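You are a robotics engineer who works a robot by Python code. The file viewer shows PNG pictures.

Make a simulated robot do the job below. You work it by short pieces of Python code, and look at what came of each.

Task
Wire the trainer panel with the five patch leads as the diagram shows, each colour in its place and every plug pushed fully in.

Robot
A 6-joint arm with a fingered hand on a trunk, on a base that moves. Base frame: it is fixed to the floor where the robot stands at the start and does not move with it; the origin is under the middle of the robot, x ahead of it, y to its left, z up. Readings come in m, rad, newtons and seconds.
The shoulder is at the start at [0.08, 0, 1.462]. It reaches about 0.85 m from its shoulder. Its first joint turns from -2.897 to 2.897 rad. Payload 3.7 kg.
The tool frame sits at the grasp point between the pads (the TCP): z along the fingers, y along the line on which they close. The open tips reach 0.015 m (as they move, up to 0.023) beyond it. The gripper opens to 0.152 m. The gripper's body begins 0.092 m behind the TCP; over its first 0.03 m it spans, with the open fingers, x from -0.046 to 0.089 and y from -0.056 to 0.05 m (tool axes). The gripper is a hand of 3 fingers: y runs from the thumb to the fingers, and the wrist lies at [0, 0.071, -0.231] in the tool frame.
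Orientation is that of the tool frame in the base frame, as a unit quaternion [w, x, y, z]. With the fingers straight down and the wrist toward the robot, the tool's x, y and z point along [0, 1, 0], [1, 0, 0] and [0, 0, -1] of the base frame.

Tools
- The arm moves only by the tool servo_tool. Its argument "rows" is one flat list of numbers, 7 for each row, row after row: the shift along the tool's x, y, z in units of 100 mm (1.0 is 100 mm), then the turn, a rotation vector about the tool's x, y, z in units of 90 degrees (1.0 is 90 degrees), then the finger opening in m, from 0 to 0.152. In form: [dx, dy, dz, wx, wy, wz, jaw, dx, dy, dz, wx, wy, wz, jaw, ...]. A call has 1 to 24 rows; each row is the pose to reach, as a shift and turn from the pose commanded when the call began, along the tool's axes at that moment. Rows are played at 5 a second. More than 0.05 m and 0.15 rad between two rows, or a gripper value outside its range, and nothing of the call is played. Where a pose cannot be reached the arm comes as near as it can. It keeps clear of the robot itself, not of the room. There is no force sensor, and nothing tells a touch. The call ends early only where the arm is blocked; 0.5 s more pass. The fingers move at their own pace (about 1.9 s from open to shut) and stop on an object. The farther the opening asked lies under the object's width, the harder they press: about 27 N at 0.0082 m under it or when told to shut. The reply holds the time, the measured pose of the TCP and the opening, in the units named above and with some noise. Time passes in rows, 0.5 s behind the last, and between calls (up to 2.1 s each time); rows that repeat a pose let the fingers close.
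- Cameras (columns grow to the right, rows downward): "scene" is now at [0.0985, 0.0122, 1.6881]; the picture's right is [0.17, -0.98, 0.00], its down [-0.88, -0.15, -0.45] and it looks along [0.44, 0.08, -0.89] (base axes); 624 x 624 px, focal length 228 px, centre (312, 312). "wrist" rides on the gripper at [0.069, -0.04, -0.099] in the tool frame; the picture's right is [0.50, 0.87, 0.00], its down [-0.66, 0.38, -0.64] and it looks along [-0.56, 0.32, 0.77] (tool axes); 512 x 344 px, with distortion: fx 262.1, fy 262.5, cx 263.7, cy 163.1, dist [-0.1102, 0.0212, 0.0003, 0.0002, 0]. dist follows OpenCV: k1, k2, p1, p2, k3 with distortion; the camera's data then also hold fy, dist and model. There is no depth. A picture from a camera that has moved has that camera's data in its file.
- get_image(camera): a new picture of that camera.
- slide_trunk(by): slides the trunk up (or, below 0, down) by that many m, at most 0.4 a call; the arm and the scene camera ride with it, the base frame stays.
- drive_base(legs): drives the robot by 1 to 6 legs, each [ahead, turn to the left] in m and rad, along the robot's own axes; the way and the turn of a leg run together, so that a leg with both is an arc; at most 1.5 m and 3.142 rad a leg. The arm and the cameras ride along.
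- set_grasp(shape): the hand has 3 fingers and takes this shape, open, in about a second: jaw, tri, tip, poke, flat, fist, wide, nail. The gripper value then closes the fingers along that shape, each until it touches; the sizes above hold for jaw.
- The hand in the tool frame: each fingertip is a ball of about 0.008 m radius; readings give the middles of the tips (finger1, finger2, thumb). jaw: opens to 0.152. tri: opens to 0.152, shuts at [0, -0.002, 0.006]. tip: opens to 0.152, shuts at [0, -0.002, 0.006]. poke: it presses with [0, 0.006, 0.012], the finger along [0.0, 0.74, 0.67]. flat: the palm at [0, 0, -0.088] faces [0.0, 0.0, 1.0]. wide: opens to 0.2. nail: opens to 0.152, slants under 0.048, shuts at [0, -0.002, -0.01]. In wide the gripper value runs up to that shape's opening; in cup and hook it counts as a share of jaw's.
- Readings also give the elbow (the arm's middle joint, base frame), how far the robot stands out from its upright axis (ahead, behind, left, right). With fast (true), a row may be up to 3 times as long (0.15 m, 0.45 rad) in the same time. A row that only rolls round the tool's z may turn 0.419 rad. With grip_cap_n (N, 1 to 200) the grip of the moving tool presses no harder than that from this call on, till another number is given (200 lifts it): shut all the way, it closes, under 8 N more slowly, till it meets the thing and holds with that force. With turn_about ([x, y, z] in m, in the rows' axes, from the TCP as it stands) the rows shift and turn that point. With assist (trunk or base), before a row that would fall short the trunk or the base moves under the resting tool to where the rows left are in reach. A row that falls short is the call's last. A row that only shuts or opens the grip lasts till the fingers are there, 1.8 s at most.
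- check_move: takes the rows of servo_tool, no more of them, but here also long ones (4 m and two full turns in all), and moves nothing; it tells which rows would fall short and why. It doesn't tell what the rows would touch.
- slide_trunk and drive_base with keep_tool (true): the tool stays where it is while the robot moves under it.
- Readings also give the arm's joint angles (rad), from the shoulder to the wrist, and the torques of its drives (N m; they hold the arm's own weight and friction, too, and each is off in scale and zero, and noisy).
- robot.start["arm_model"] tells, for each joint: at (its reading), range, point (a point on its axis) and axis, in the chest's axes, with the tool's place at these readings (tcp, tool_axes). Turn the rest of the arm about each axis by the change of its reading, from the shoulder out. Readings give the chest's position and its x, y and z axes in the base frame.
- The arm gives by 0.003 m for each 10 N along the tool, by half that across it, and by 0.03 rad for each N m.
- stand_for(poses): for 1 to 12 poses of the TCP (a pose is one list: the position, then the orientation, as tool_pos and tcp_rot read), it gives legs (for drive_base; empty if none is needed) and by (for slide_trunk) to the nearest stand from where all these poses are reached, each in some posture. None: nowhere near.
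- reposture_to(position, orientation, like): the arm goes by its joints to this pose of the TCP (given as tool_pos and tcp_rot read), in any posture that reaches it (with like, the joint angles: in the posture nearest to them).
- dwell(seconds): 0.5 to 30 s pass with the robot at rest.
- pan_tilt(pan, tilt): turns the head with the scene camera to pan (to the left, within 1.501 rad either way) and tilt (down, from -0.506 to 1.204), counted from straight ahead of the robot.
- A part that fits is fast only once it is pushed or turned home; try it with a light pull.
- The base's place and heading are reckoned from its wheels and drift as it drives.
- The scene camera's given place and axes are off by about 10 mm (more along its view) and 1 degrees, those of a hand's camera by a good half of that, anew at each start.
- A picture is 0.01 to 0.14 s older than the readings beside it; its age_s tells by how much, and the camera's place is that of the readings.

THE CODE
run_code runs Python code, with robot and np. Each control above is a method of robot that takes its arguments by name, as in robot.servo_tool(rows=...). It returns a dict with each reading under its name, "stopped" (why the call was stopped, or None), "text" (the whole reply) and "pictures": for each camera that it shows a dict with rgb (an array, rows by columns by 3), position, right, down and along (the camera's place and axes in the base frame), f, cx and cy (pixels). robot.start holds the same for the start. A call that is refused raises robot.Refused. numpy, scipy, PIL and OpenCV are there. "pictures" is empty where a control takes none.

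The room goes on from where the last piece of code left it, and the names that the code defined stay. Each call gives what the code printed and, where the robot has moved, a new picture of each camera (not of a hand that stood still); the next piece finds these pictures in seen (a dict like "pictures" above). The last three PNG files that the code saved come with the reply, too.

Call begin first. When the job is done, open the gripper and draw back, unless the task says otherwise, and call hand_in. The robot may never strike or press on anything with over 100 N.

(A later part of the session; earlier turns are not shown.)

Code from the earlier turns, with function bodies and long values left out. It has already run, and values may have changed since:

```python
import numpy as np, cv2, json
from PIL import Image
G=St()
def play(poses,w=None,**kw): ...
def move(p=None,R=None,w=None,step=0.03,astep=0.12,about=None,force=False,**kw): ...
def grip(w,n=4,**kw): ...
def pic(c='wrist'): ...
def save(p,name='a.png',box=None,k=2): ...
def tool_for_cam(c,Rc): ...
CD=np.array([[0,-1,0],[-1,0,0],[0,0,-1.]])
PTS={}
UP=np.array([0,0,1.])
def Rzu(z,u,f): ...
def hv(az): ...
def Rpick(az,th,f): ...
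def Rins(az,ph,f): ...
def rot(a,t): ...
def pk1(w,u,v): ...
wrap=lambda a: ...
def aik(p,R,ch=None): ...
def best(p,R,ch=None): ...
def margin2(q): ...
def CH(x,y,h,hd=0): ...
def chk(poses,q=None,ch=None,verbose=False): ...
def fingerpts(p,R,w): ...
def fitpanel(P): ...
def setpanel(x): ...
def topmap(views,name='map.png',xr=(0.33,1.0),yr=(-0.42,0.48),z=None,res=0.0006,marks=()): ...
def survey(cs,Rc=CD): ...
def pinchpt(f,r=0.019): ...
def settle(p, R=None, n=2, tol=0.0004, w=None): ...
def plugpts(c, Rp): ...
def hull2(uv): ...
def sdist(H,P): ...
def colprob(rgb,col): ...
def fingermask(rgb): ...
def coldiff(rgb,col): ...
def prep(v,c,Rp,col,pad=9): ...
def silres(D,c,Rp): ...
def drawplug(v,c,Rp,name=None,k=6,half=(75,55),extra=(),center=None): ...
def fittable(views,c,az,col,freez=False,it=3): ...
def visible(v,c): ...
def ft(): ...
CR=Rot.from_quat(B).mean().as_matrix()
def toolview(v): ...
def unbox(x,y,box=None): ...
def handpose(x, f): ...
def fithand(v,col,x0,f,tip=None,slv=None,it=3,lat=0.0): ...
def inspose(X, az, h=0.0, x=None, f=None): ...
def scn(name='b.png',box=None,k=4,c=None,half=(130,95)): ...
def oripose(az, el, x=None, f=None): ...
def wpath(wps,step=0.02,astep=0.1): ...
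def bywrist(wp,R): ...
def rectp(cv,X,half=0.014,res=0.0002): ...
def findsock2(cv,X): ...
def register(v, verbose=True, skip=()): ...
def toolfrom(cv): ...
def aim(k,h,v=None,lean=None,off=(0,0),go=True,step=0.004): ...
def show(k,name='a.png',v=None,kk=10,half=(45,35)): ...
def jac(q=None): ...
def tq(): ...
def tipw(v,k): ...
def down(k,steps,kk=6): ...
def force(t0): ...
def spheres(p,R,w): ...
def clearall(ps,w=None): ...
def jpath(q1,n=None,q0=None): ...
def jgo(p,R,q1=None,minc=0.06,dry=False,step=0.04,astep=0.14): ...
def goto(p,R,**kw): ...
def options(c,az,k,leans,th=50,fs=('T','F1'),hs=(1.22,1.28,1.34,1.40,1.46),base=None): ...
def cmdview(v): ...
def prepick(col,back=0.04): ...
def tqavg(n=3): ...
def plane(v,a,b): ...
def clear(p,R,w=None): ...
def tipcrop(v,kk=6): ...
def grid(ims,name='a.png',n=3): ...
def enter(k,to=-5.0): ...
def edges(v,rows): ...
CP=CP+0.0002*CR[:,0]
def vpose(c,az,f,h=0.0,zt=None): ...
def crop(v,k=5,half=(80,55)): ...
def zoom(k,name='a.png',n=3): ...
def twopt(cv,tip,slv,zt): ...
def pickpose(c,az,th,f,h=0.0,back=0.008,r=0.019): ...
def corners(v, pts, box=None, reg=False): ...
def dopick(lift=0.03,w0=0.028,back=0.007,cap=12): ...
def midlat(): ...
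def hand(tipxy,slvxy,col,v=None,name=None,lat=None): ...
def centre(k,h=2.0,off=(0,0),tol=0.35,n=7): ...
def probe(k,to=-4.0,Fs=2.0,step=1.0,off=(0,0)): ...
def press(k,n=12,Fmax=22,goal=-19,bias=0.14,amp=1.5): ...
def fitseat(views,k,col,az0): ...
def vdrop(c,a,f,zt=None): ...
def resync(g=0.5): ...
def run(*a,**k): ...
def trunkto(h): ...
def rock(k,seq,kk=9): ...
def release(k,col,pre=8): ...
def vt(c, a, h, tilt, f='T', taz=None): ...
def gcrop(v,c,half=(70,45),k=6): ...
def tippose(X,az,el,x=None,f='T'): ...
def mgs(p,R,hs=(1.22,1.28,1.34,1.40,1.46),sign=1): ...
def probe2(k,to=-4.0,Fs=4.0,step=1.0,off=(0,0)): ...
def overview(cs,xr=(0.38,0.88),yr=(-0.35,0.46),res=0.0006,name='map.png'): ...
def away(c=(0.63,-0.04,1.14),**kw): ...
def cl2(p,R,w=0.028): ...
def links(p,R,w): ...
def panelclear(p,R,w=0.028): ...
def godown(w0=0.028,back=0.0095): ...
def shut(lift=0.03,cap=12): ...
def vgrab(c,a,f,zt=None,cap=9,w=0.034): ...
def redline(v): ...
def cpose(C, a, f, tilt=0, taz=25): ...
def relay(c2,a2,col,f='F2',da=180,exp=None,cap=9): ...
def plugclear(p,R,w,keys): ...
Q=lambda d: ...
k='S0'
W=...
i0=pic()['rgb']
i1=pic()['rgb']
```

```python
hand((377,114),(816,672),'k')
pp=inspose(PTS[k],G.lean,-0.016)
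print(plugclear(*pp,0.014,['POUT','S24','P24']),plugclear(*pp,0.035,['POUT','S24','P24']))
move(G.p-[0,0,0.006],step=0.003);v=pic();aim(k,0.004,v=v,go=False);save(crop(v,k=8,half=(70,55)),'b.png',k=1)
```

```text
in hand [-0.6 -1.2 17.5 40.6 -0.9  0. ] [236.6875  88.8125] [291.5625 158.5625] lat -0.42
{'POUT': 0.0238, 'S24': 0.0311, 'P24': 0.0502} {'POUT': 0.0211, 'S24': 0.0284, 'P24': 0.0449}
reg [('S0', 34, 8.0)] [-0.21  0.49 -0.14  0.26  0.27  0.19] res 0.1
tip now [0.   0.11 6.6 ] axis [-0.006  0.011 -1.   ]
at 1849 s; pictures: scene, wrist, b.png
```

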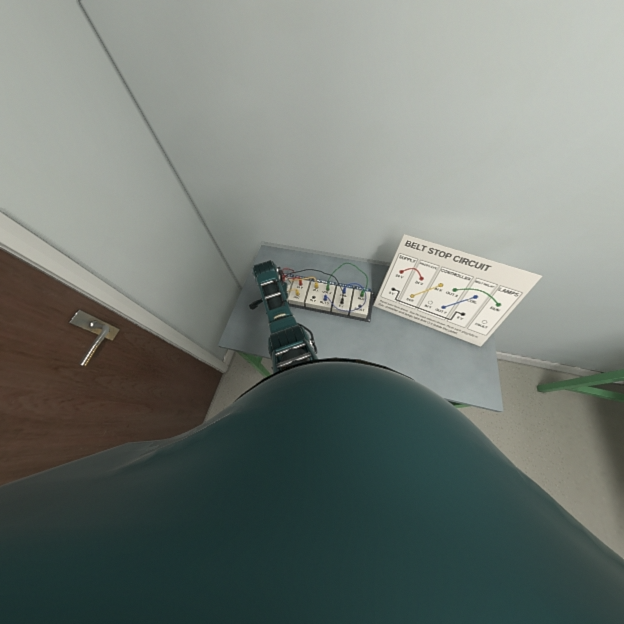

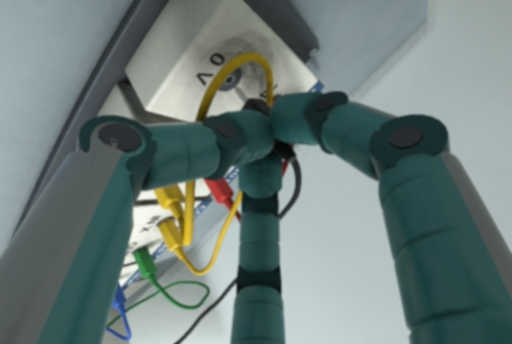

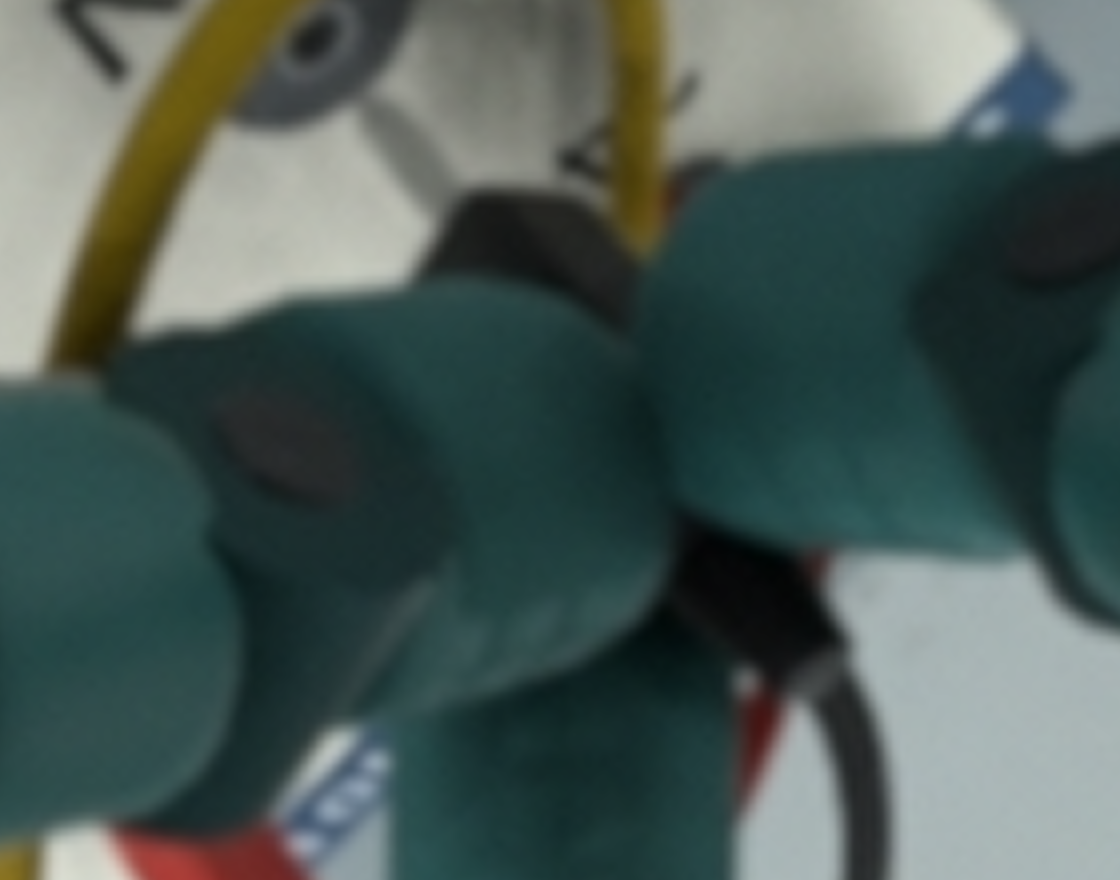

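```python
aim(k,0.004);centre(k,n=4);G.t0=tqavg(2);probe2(k);zoom(k,'b.png',2)
```

```text
reg [('S0', 33, 8.1)] [-0.15  0.47 -0.11  0.24  0.21  0.19] res 0.1
tip now [0.07 0.08 6.63] axis [-0.006  0.011 -1.   ]
c [-0.6  0.2  3. ] c [-0.4  0.6  3.7] c [ 0.7 -0.9  1.6] c [-0.7  0.3  1.9] 
[-0.7  0.2  1.8] [-0.4 -0.2  0.3]
[ 1.  -0.4 -0.9] [ 0.2 -0.1 -0. ]
[ 0.7 -0.1 -2. ] [ 0.7 -0.  -1.6]
[ 0.8  0.2 -2.7] [ 0.1 -0.1  0.3]
[ 1.2  0.1 -3.7] [ 0.  -0.1  1.4]
[ 1.2  0.1 -4.3] [-0.2 -0.1  1.5]
camera dir [-0.76  0.26  0.6 ] plan: up=+x, left=+y, 30px/mm
at 1855 s; pictures: scene, wrist, a.png, b.png
```

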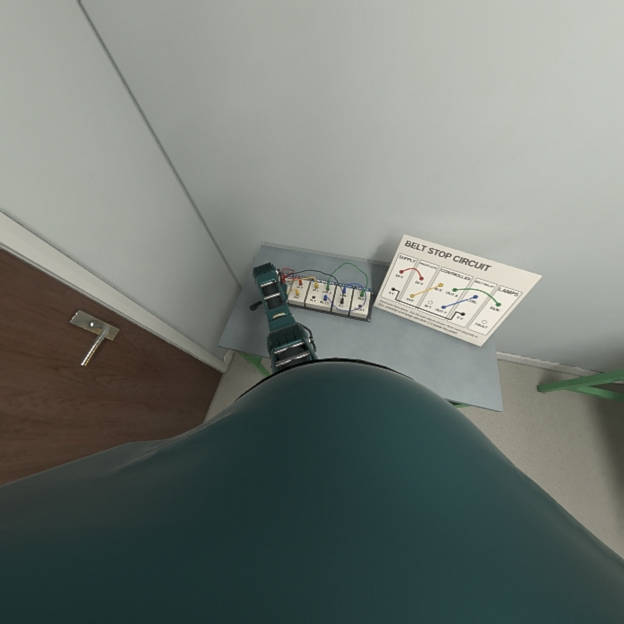

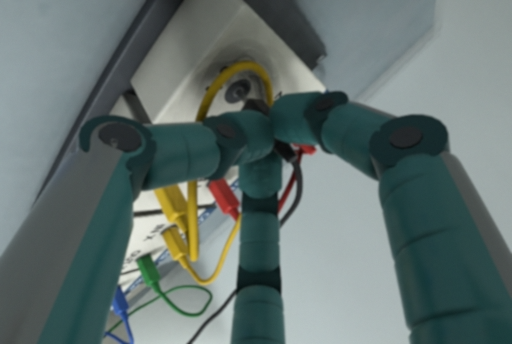

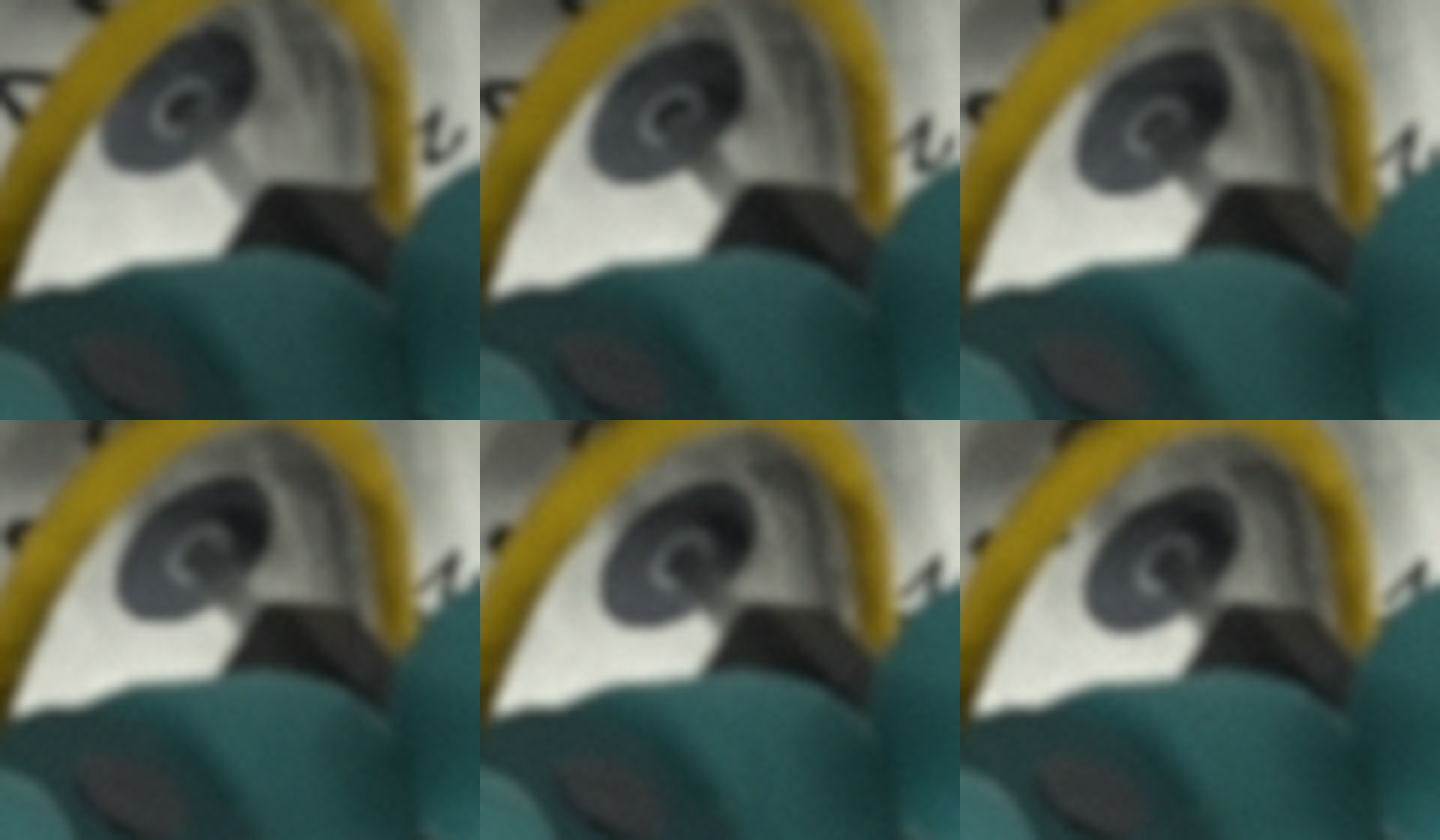

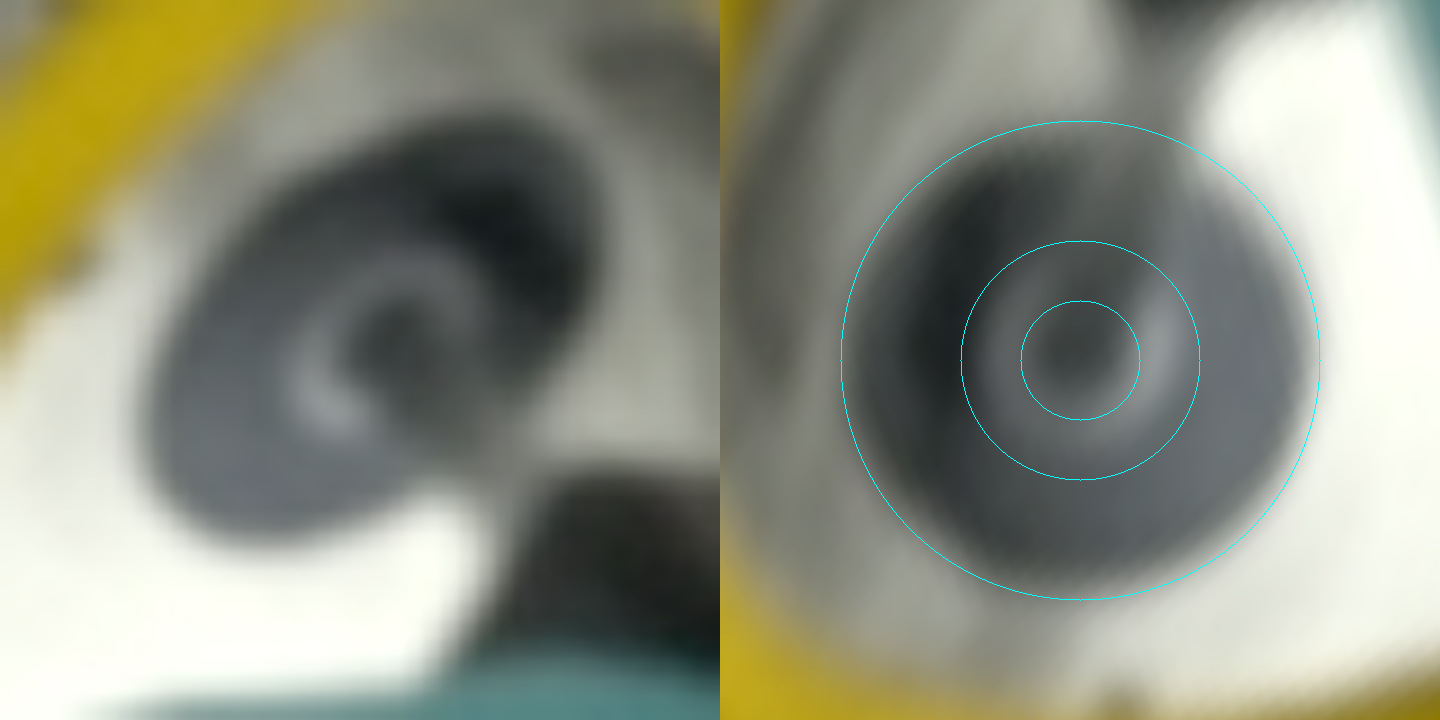

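```python
play([(G.p-[0.0005,0,0.0003],G.R)]*2)
press(k,4,Fmax=14);grip(0.003,2,grip_cap_n=19);press(k,12,Fmax=22,goal=-15.3)
```

```text
0 [ 0.  -0.3 -3.8] [-0.7  0.3  3.8] 0.0107
1 [-0.6 -0.2 -4.9] [-0.1  0.2  3.4] 0.0107
2 [ 0.2 -0.2 -7.5] [-0.3  0.1  3.1] 0.0107
3 [ 0.7  0.4 -9.3] [-0.3 -0.3  4.8] 0.0109
[[11.4, 7.3, 5.7], [-11.0, 5.3, 4.7], [0.1, -1.4, 0.1]]
0 [ 0.1  0.9 -9.8] [-1.1 -0.7  8.1] 0.0102
1 [ -0.4   0.8 -10.2] [-1.6 -0.4  8.2] 0.0095
2 [ -1.   -0.2 -10.7] [-3.6 -1.3 13. ] 0.0095
3 [  0.    0.9 -14.4] [-3.6 -1.3 10.8] 0.0095
4 [ -0.1   0.5 -15.9] [-2.5 -1.1 11.9] 0.0094
[[11.3, 6.5, 4.2], [-11.0, 5.3, 4.7], [-0.3, -0.1, -0.9]]
at 1861 s; pictures: scene, wrist, a.png
```

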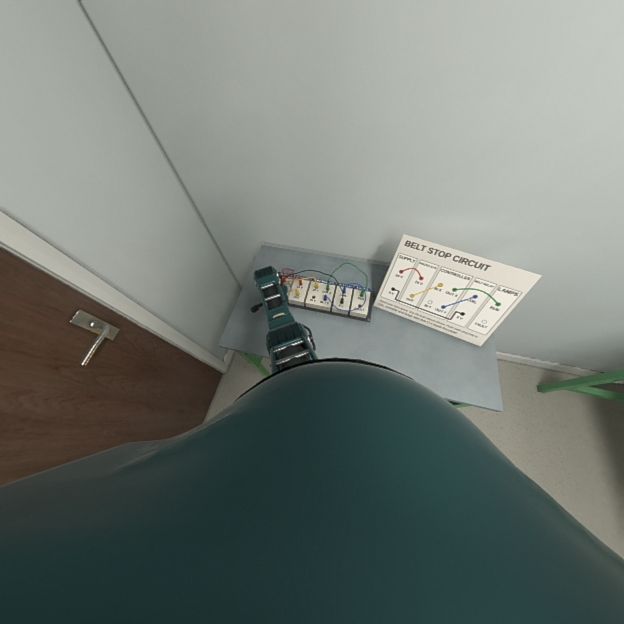

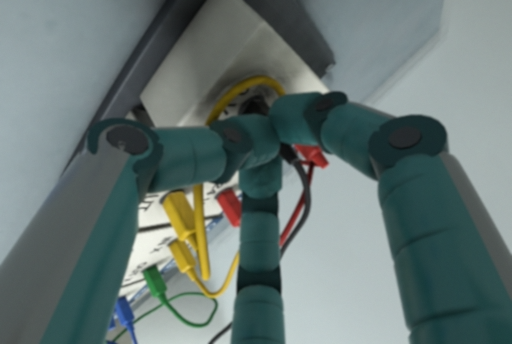

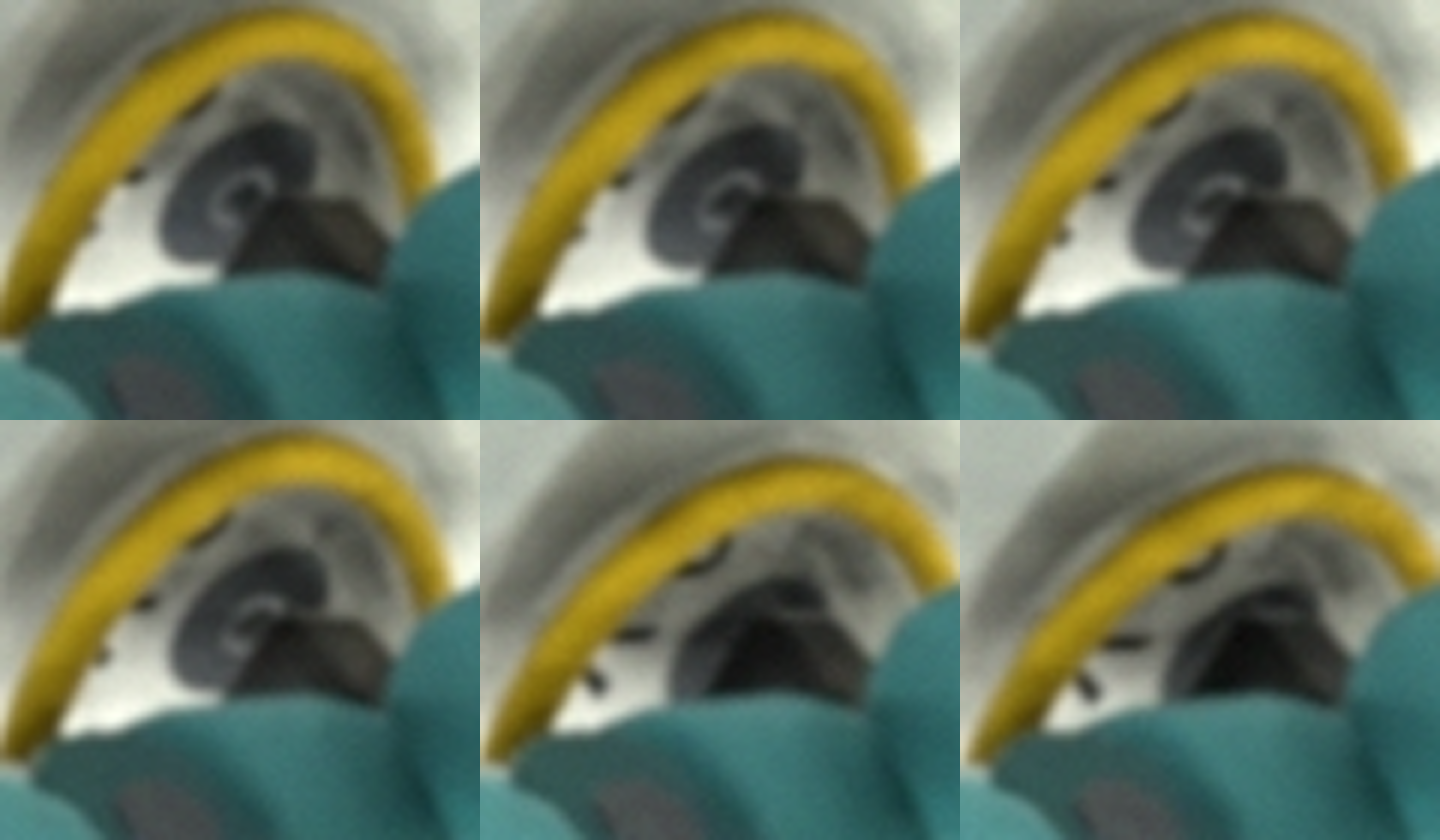

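```python
F=force(G.t0)[2];print(F);e=max(0,(17-F)/3.5);rock(k,[(0,0,-1.5-e*0.5),(1,0,-2.5-e),(0,1,-3-e),(-1,0,-3-e),(0,-1,-3-e),(0,0,-2-e)]);print(ft())
```

```text
12.557594586969305
(0, 0, np.float64(-2.134629344718671)) [ -0.4   0.5 -15.7] [-4.  -0.6 16.4]
(1, 0, np.float64(-3.7692586894373417)) [ -0.7  -1.5 -15.6] [-5.6 -0.5 19.9]
(0, 1, np.float64(-4.269258689437342)) [ -0.8  -0.6 -17.5] [-6.  -3.4 21.1]
(-1, 0, np.float64(-4.269258689437342)) [ -0.9  -0.6 -17.5] [-2.8 -2.  20.3]
(0, -1, np.float64(-4.269258689437342)) [ -0.1   0.3 -16.1] [-3.9  0.3 19.5]
(0, 0, np.float64(-3.2692586894373417)) [ -0.1   0.3 -16.2] [-4.5 -1.7 20.5]
[[11.3, 6.5, 4.2], [-11.0, 5.3, 4.7], [-0.8, 1.0, -0.4]]
at 1865 s; pictures: scene, wrist, a.png
```

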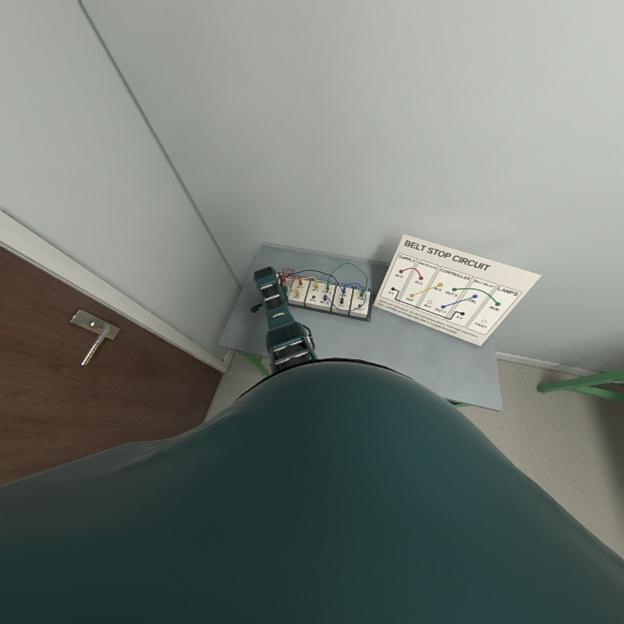

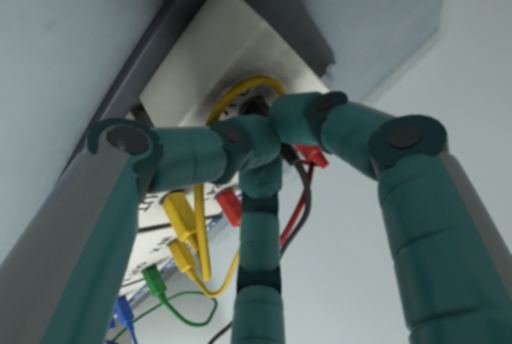

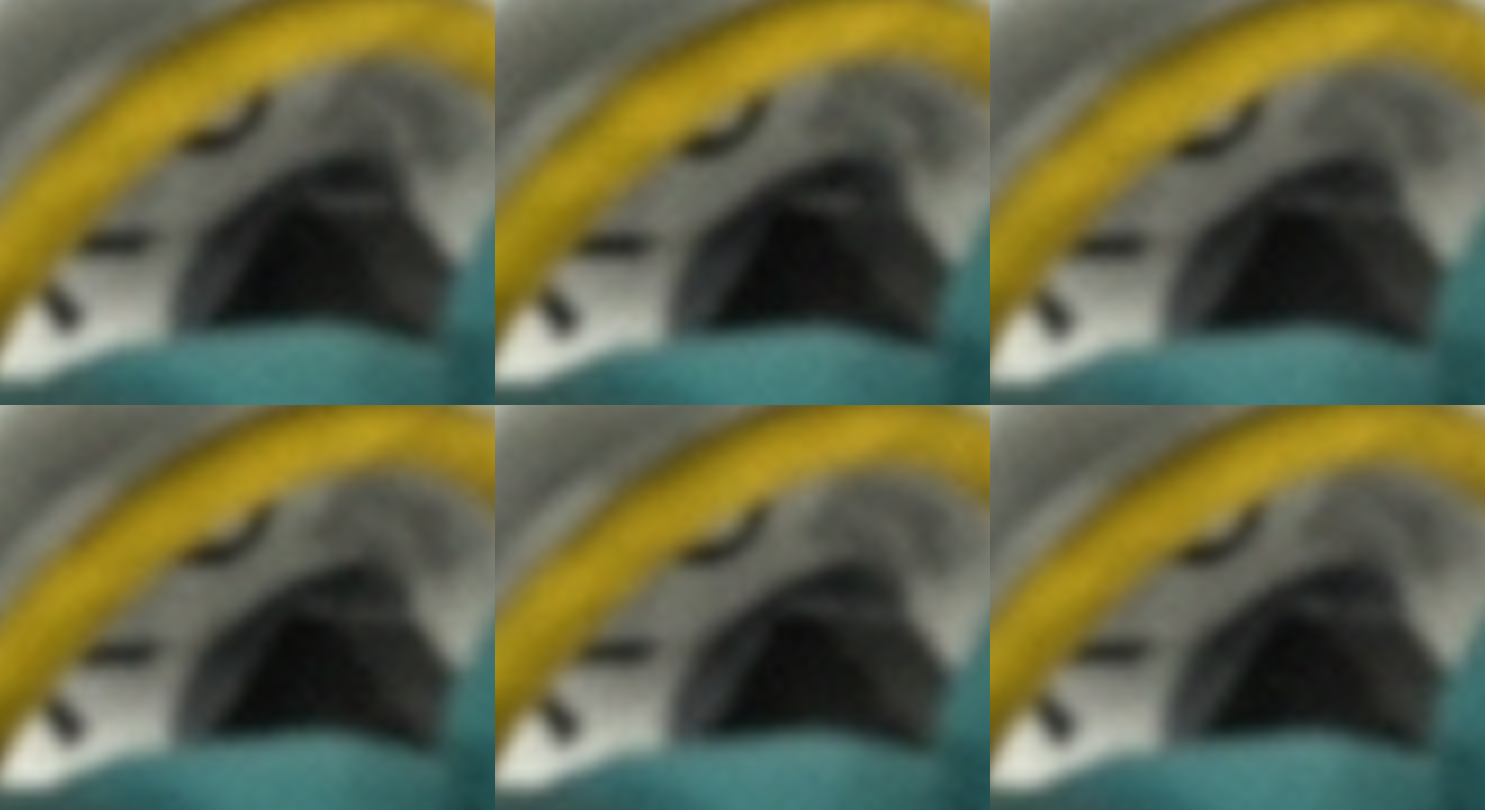

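```python
vv=[pic() for i in range(5)];v=dict(vv[-1]);v['rgb']=np.mean([x['rgb'] for x in vv],0).astype(np.uint8)
cv=register(v);print(tipw(v,k),force(G.t0))
im=v['rgb'][80:135,225:295].astype(float);im=np.clip((im/np.percentile(im,97))**0.7*255,0,255).astype(np.uint8)
Image.fromarray(cv2.resize(im,None,fx=16,fy=16,interpolation=cv2.INTER_CUBIC)).save('a.png')
```

```text
reg [('S0', 37, 8.0)] [-0.66 -0.18 -0.31  0.08  0.61 -0.18] res 0.1
[ -0.097   0.24  -16.142] [-4.5455 -1.71   20.4791]
at 1865 s; pictures: a.png
```

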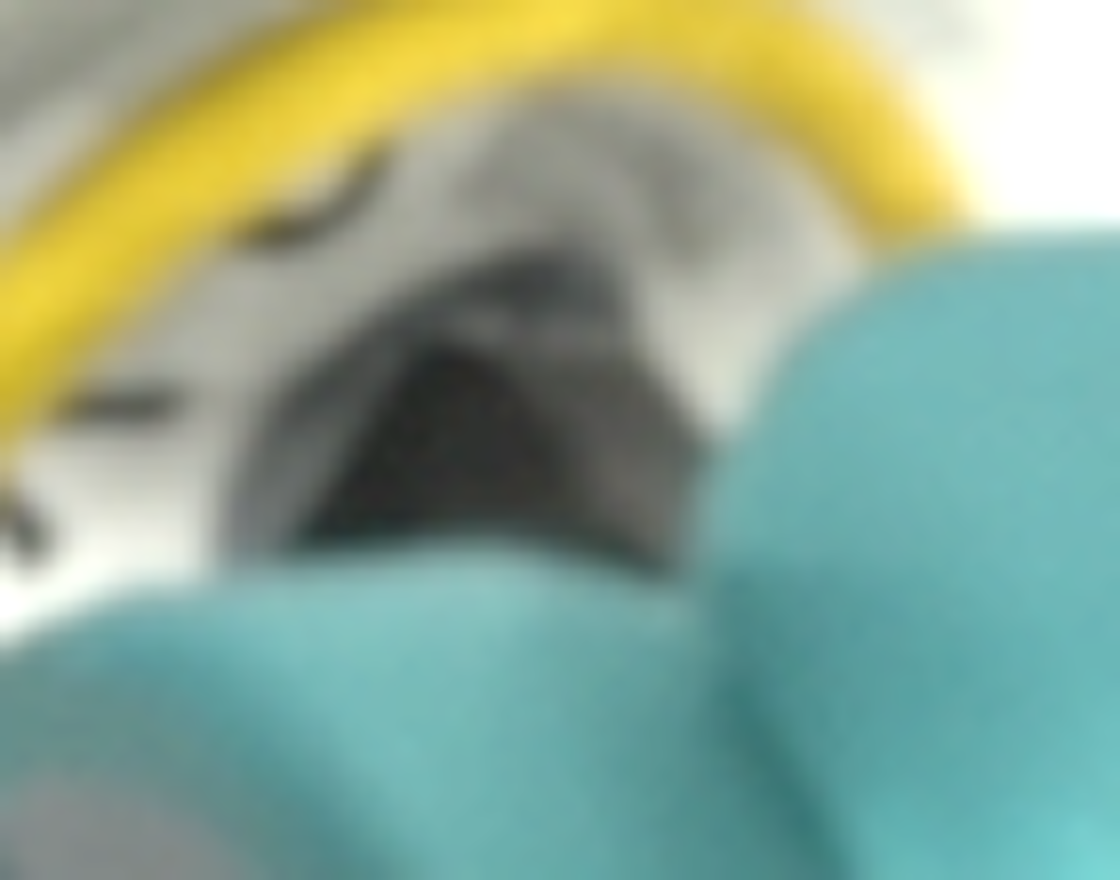

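```python
release(k,'k')
```

```text
unloaded [ -0.5  -0.4 -15.1] [-0.4  0.6  9.3] [[11.3, 6.5, 4.2], [-11.0, 5.3, 4.7], [-0.4, 0.5, -1.1]]
cap6 [ -0.6  -0.6 -14.8] [0.3 0.7 8.8] [[12.2, 7.3, 6.2], [-11.3, 7.6, 6.6], [0.2, -4.2, 2.6]]
cap2 [ -0.4  -0.4 -17.4] [-0.3  0.   6.2] [[12.3, 7.1, 7.1], [-12.2, 7.0, 7.1], [0.9, -10.1, 5.1]]
open [ -0.1  -1.2 -15. ] [0.8 0.1 5.4] [[17.1, 10.4, 5.8], [-16.1, 9.1, 6.6], [0.1, -17.9, 5.3]]
up [-1.6 -1.1 -2.4] [ 0.6  0.2 -0.6] [[18.4, 10.0, 5.6], [-18.1, 11.3, 5.8], [-0.5, -24.7, 6.9]]
back [-15.2  -4.5  17.2] [ 0.2  0.  -0.3] [[21.8, 12.9, 6.2], [-21.9, 13.5, 5.9], [-0.5, -25.4, 6.2]]
at 1872 s; pictures: scene, wrist, b.png, a.png
```

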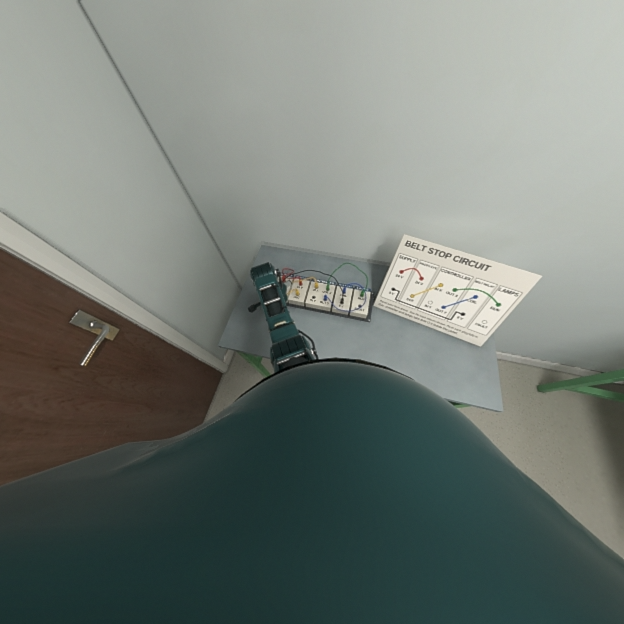

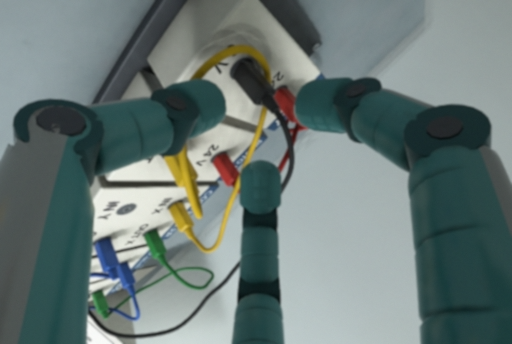

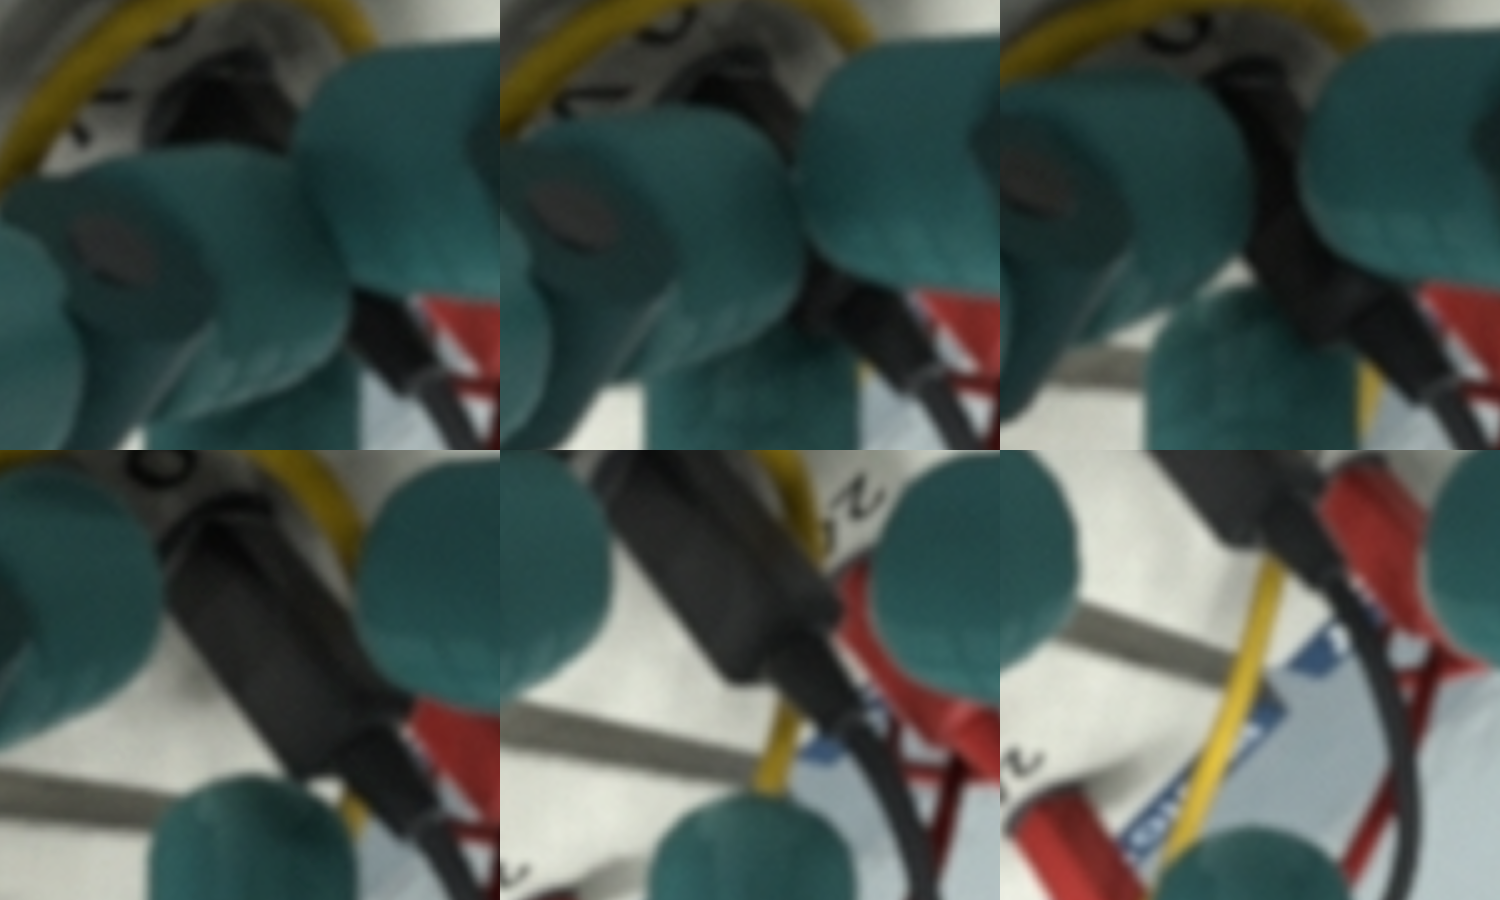

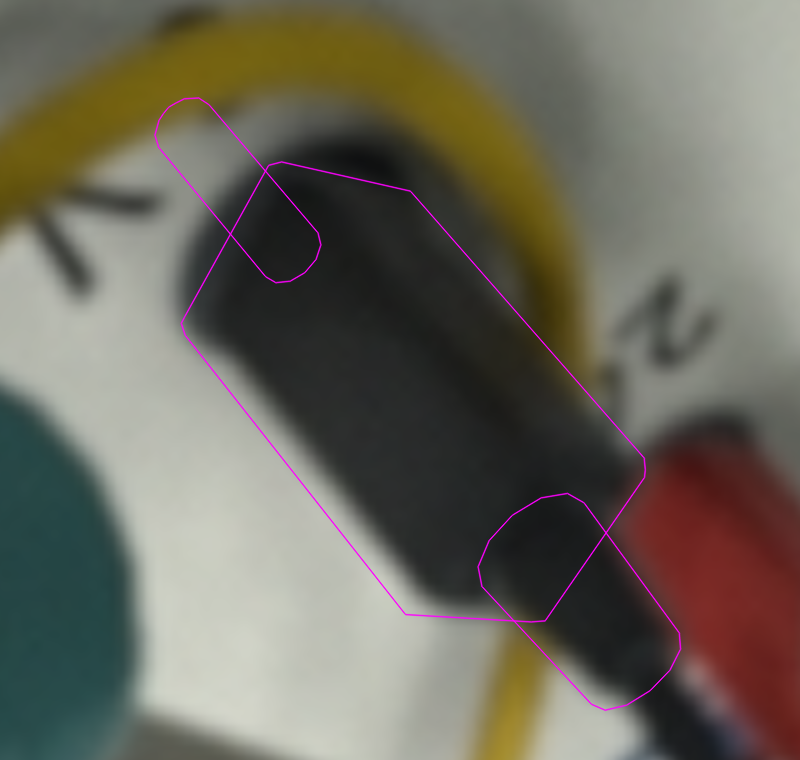

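```python
l=hv(G.lean)
ps=[(G.p+0.03*l+[0,0,0.03],G.R),(G.p+0.055*l+[0,0,0.06],Q(-5)@G.R),(G.p+0.07*l+[0,0,0.11],Q(-14)@G.R)]
run(ps,step=0.012,astep=0.08,minc=0.0)
c=(0.66,0.09,1.22);p,R=tool_for_cam(c,CD)
jgo(p,R,minc=0.1);vs=overview([c],xr=(0.55,0.92),yr=(-0.2,0.4),res=0.0004)
save(vs[0]['rgb'],'a.png',k=3)
```

```text
n 13 margin 0.16 jump 0.08 [-0.67  0.15  0.    1.92 -0.13 -1.84  0.4 ] {'table': 0.072, 'panel': 0.032, 'card': 0.346, 'wall': 0.262, 'left': 0.274}
jgo n 28 {'table': 0.175, 'panel': 0.146, 'card': 0.267, 'wall': 0.249, 'left': 0.29} box [0.59 0.09 1.01] [0.66 0.23 1.09] [-0.09  0.14  0.    2.13  0.55 -1.2   2.05]
at 1885 s; pictures: scene, wrist, map.png, a.png
```

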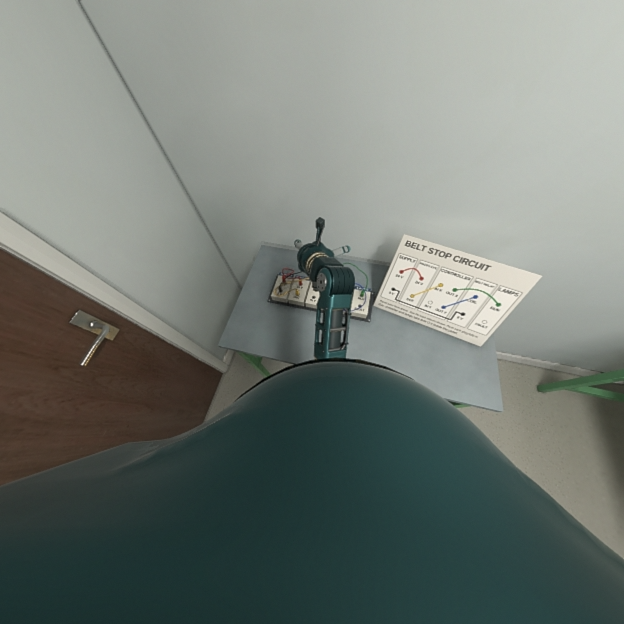

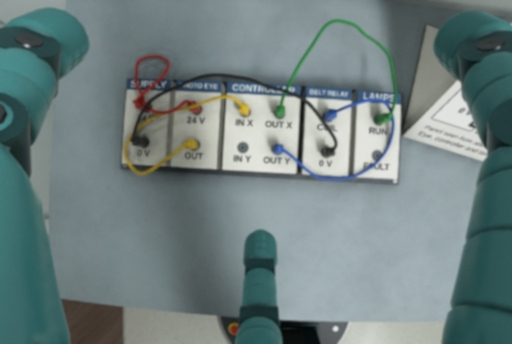

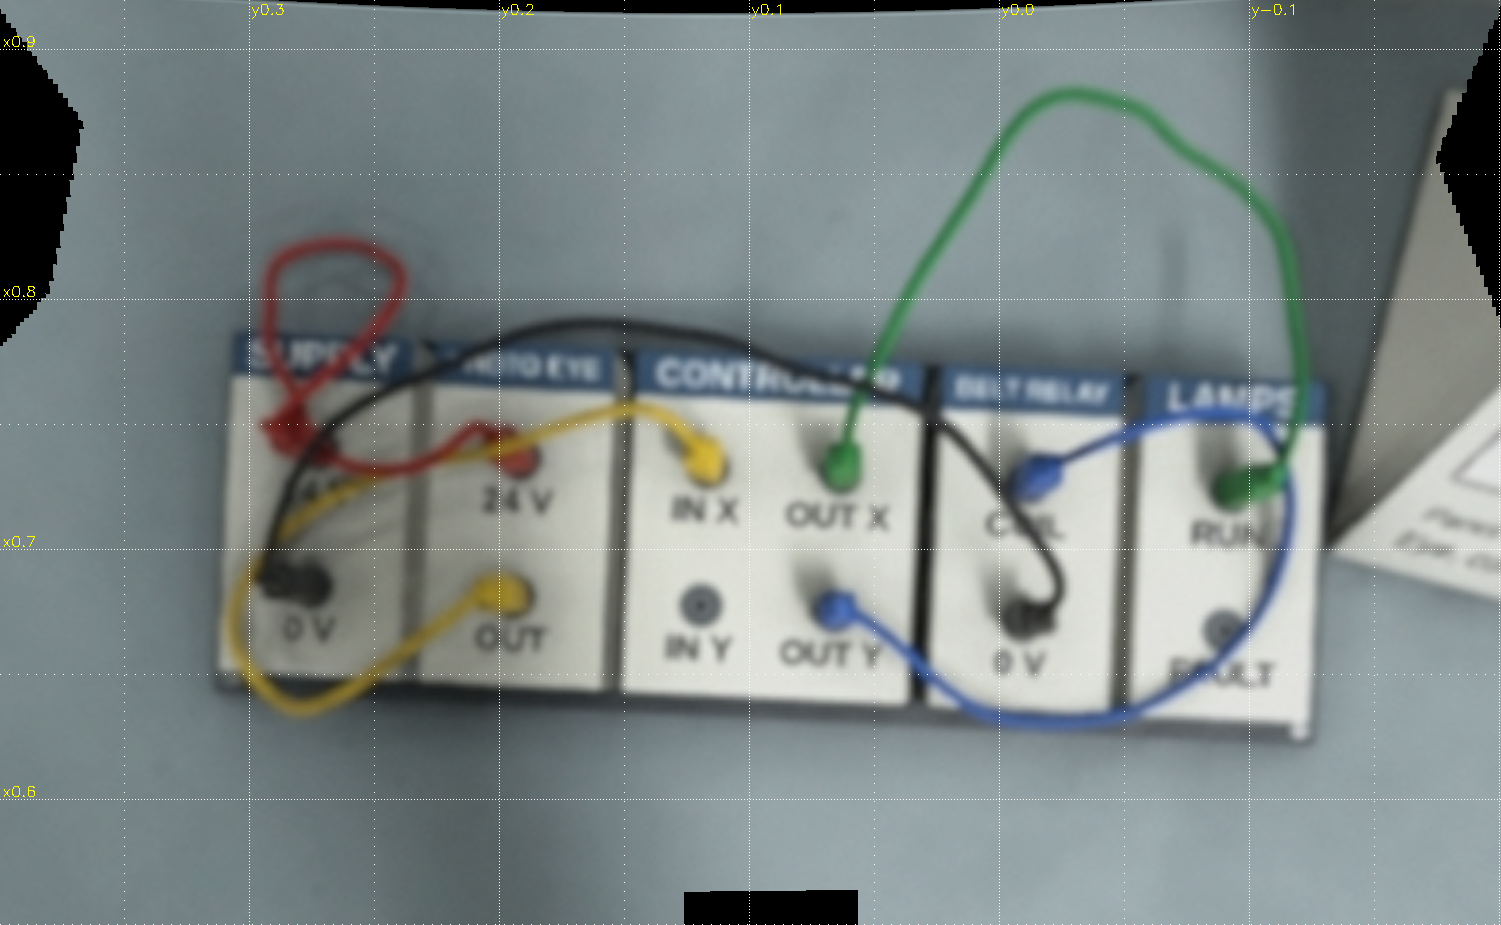

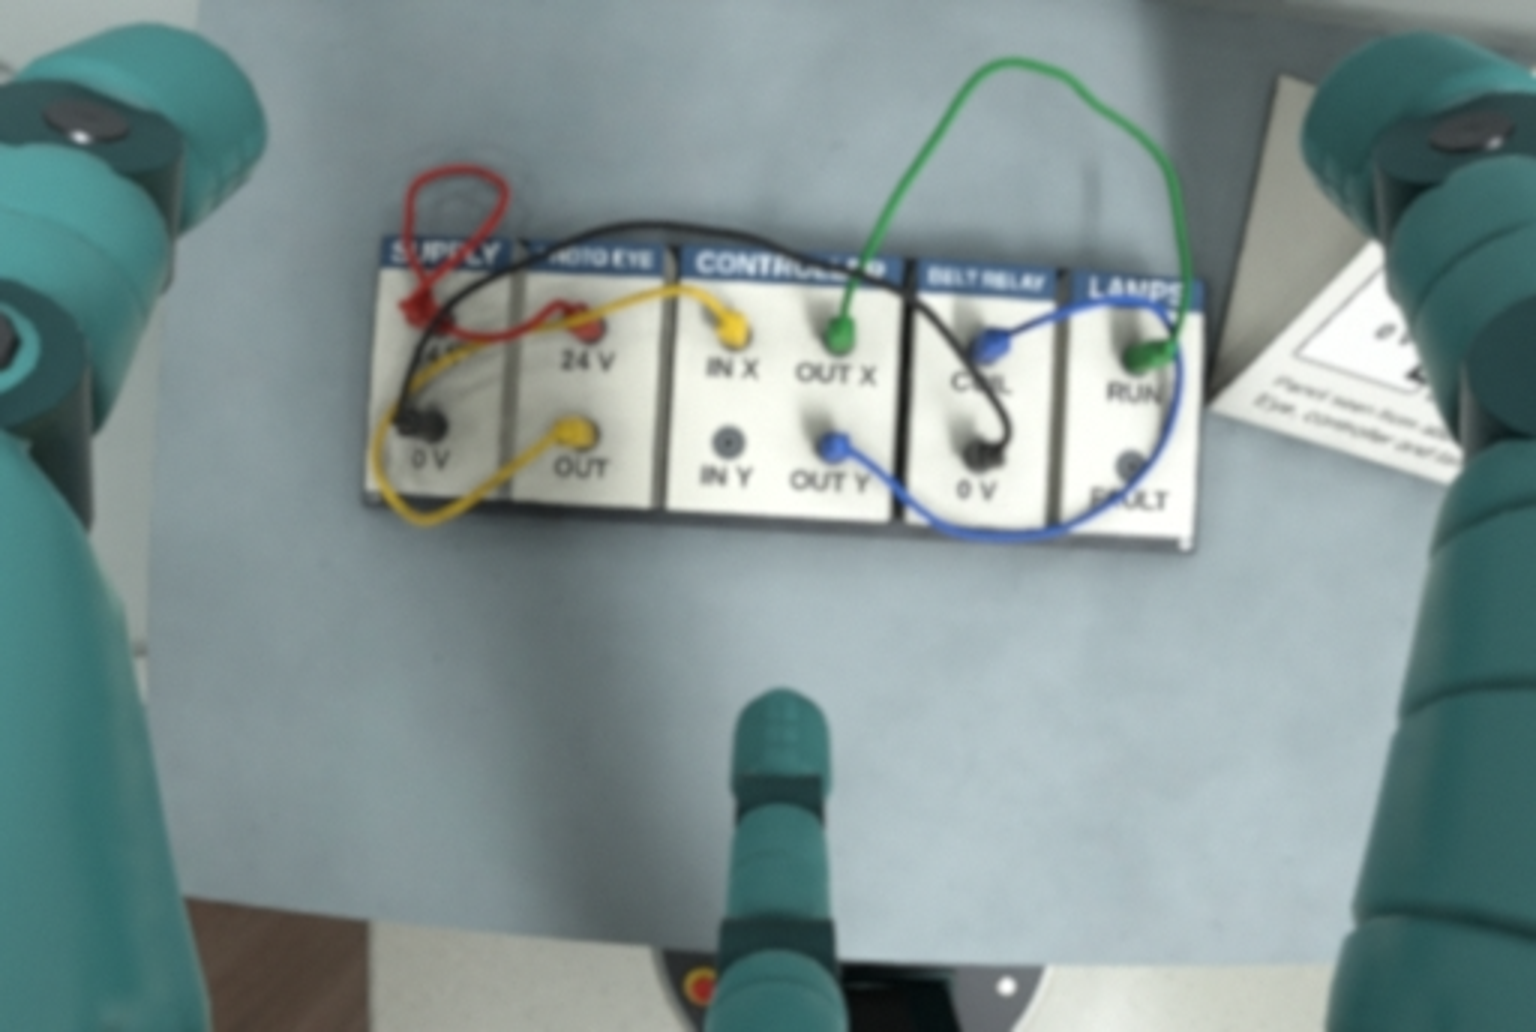

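```python
print(CP,CR)
def lowpose(c,tilt,yaw=0):
    z=np.cos(np.radians(tilt))*hv(yaw)-np.sin(np.radians(tilt))*UP
    dn=-(np.sin(np.radians(tilt))*hv(yaw)+np.cos(np.radians(tilt))*UP)
    e=np.array([CP[0],CP[1],0]);e/=np.linalg.norm(e);A=np.c_[e,np.cross([0,0,1],e),[0,0,1]];B=np.c_[dn,np.cross(z,dn),z];R=B@A.T
    return np.array(c)-R@CP,R
for y in (0.22,0.09,-0.03):
  for tilt in (15,25):
    p,R=lowpose((0.485,y,0.862),tilt);print(y,tilt,p.round(3),mgs(p,R,hs=(1.30,1.37,1.44)),{a:round(float(b),3) for a,b in clear(p,R,0.04).items()})
```

```text
[ 0.0694 -0.0398 -0.0993] [[ 0.4996 -0.6627 -0.5579]
 [ 0.8662  0.3821  0.3219]
 [-0.0001 -0.6441  0.765 ]]
0.22 15 [0.602 0.22  0.914] [(0.23, 1.7, 0.0), (0.36, 1.4, 0.3), (0.52, 1.1, 0.5)] {'table': 0.035, 'panel': 0.059, 'card': 0.327, 'wall': 0.312, 'left': 0.267}
0.22 25 [0.609 0.22  0.893] [(0.17, 1.7, -0.1), (0.33, 1.4, 0.1), (0.51, 1.1, 0.3)] {'table': 0.036, 'panel': 0.041, 'card': 0.321, 'wall': 0.301, 'left': 0.267}
0.09 15 [0.602 0.09  0.914] [(0.46, 2.0, -0.2), (0.61, 1.8, 0.1), (0.74, 1.4, 0.3)] {'table': 0.035, 'panel': 0.056, 'card': 0.221, 'wall': 0.312, 'left': 0.397}
0.09 25 [0.609 0.09  0.893] [(0.36, 2.0, -0.3), (0.53, 1.7, -0.1), (0.7, 1.4, 0.1)] {'table': 0.036, 'panel': 0.036, 'card': 0.212, 'wall': 0.301, 'left': 0.397}
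-0.03 15 [ 0.602 -0.03   0.914] [(0.43, 2.1, -0.4), (0.69, 1.9, -0.2), (0.93, 1.6, 0.1)] {'table': 0.035, 'panel': 0.053, 'card': 0.136, 'wall': 0.312, 'left': 0.517}
-0.03 25 [ 0.609 -0.03   0.893] [(0.45, 2.1, -0.6), (0.7, 1.9, -0.4), (0.99, 1.6, -0.2)] {'table': 0.036, 'panel': 0.032, 'card': 0.123, 'wall': 0.301, 'left': 0.517}
at 1885 s; pictures: none, as the robot has not moved
```

```python
grip(0.03,6)
run([(G.p+[-0.08,0,0.0],G.R)],step=0.03)
p,R=lowpose((0.475,0.09,0.858),17)
ps=jgo(p+[0,0,0.13],R,dry=True);print(np.array([a for a,b in ps])[::5].round(3))
```

```text
n 3 margin 0.18 jump 0.1 [-0.13 -0.07  0.    2.39  0.51 -1.23  2.1 ] {'table': 0.261, 'panel': 0.218, 'card': 0.282, 'wall': 0.279, 'left': 0.447}
jgo n 37 {'table': 0.161, 'panel': 0.174, 'card': 0.257, 'wall': 0.297, 'left': 0.397} box [0.59 0.04 1.04] [0.62 0.09 1.09] [-0.65 -0.13  0.    2.   -0.98 -1.56 -0.15]
[[0.586 0.084 1.088]
 [0.597 0.056 1.076]
 [0.606 0.041 1.074]
 [0.613 0.039 1.076]
 [0.616 0.048 1.076]
 [0.615 0.064 1.07 ]
 [0.608 0.079 1.057]
 [0.596 0.089 1.039]]
at 1890 s; pictures: scene, wrist
```

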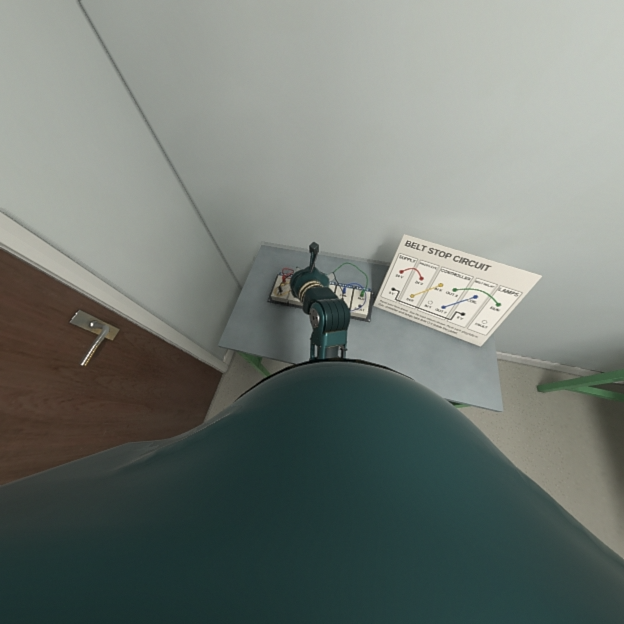

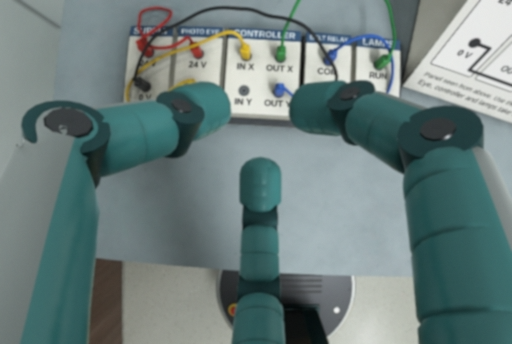

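```python
jgo(p+[0,0,0.13],R,minc=0.1)
run([(p,R)],step=0.015,minc=0.02)
LV=[]
for y in (0.09,0.215,-0.02):
    p,R=lowpose((0.475,y,0.858),17);run([(p,R)],step=0.02,minc=0.02);grip(0.03,2)
    vv=[pic() for i in range(4)];v=dict(vv[-1]);v['rgb']=np.mean([x['rgb'] for x in vv],0).astype(np.uint8);LV.append(v)
for v,n in zip(LV,'abc'):
    im=v['rgb'][::-1,::-1][210:320,60:460].astype(float);im=np.clip((im/np.percentile(im,99))**0.85*255,0,255).astype(np.uint8)
    Image.fromarray(cv2.resize(im,None,fx=4.4,fy=4.4,interpolation=cv2.INTER_CUBIC)).save(n+'.png')
```

```text
jgo n 37 {'table': 0.161, 'panel': 0.174, 'card': 0.257, 'wall': 0.297, 'left': 0.397} box [0.59 0.04 1.04] [0.62 0.09 1.09] [-0.65 -0.13  0.    2.   -0.98 -1.56 -0.15]
n 9 margin 0.48 jump 0.07 [-0.65 -0.1   0.    1.46 -1.04 -1.29  0.28] {'table': 0.031, 'panel': 0.056, 'card': 0.226, 'wall': 0.321, 'left': 0.397}
n 1 margin 0.72 jump 0.01 [-0.64 -0.09  0.    1.46 -1.04 -1.29  0.28] {'table': 0.031, 'panel': 0.056, 'card': 0.226, 'wall': 0.321, 'left': 0.397}
n 7 margin 0.5 jump 0.07 [-0.94  0.19  0.    1.11 -1.01 -1.5   0.48] {'table': 0.031, 'panel': 0.057, 'card': 0.241, 'wall': 0.321, 'left': 0.272}
n 12 margin 0.52 jump 0.09 [-0.2  -0.22  0.    1.58 -1.03 -0.91  0.04] {'table': 0.031, 'panel': 0.053, 'card': 0.147, 'wall': 0.321, 'left': 0.291}
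at 1907 s; pictures: scene, wrist, a.png, b.png, c.png
```

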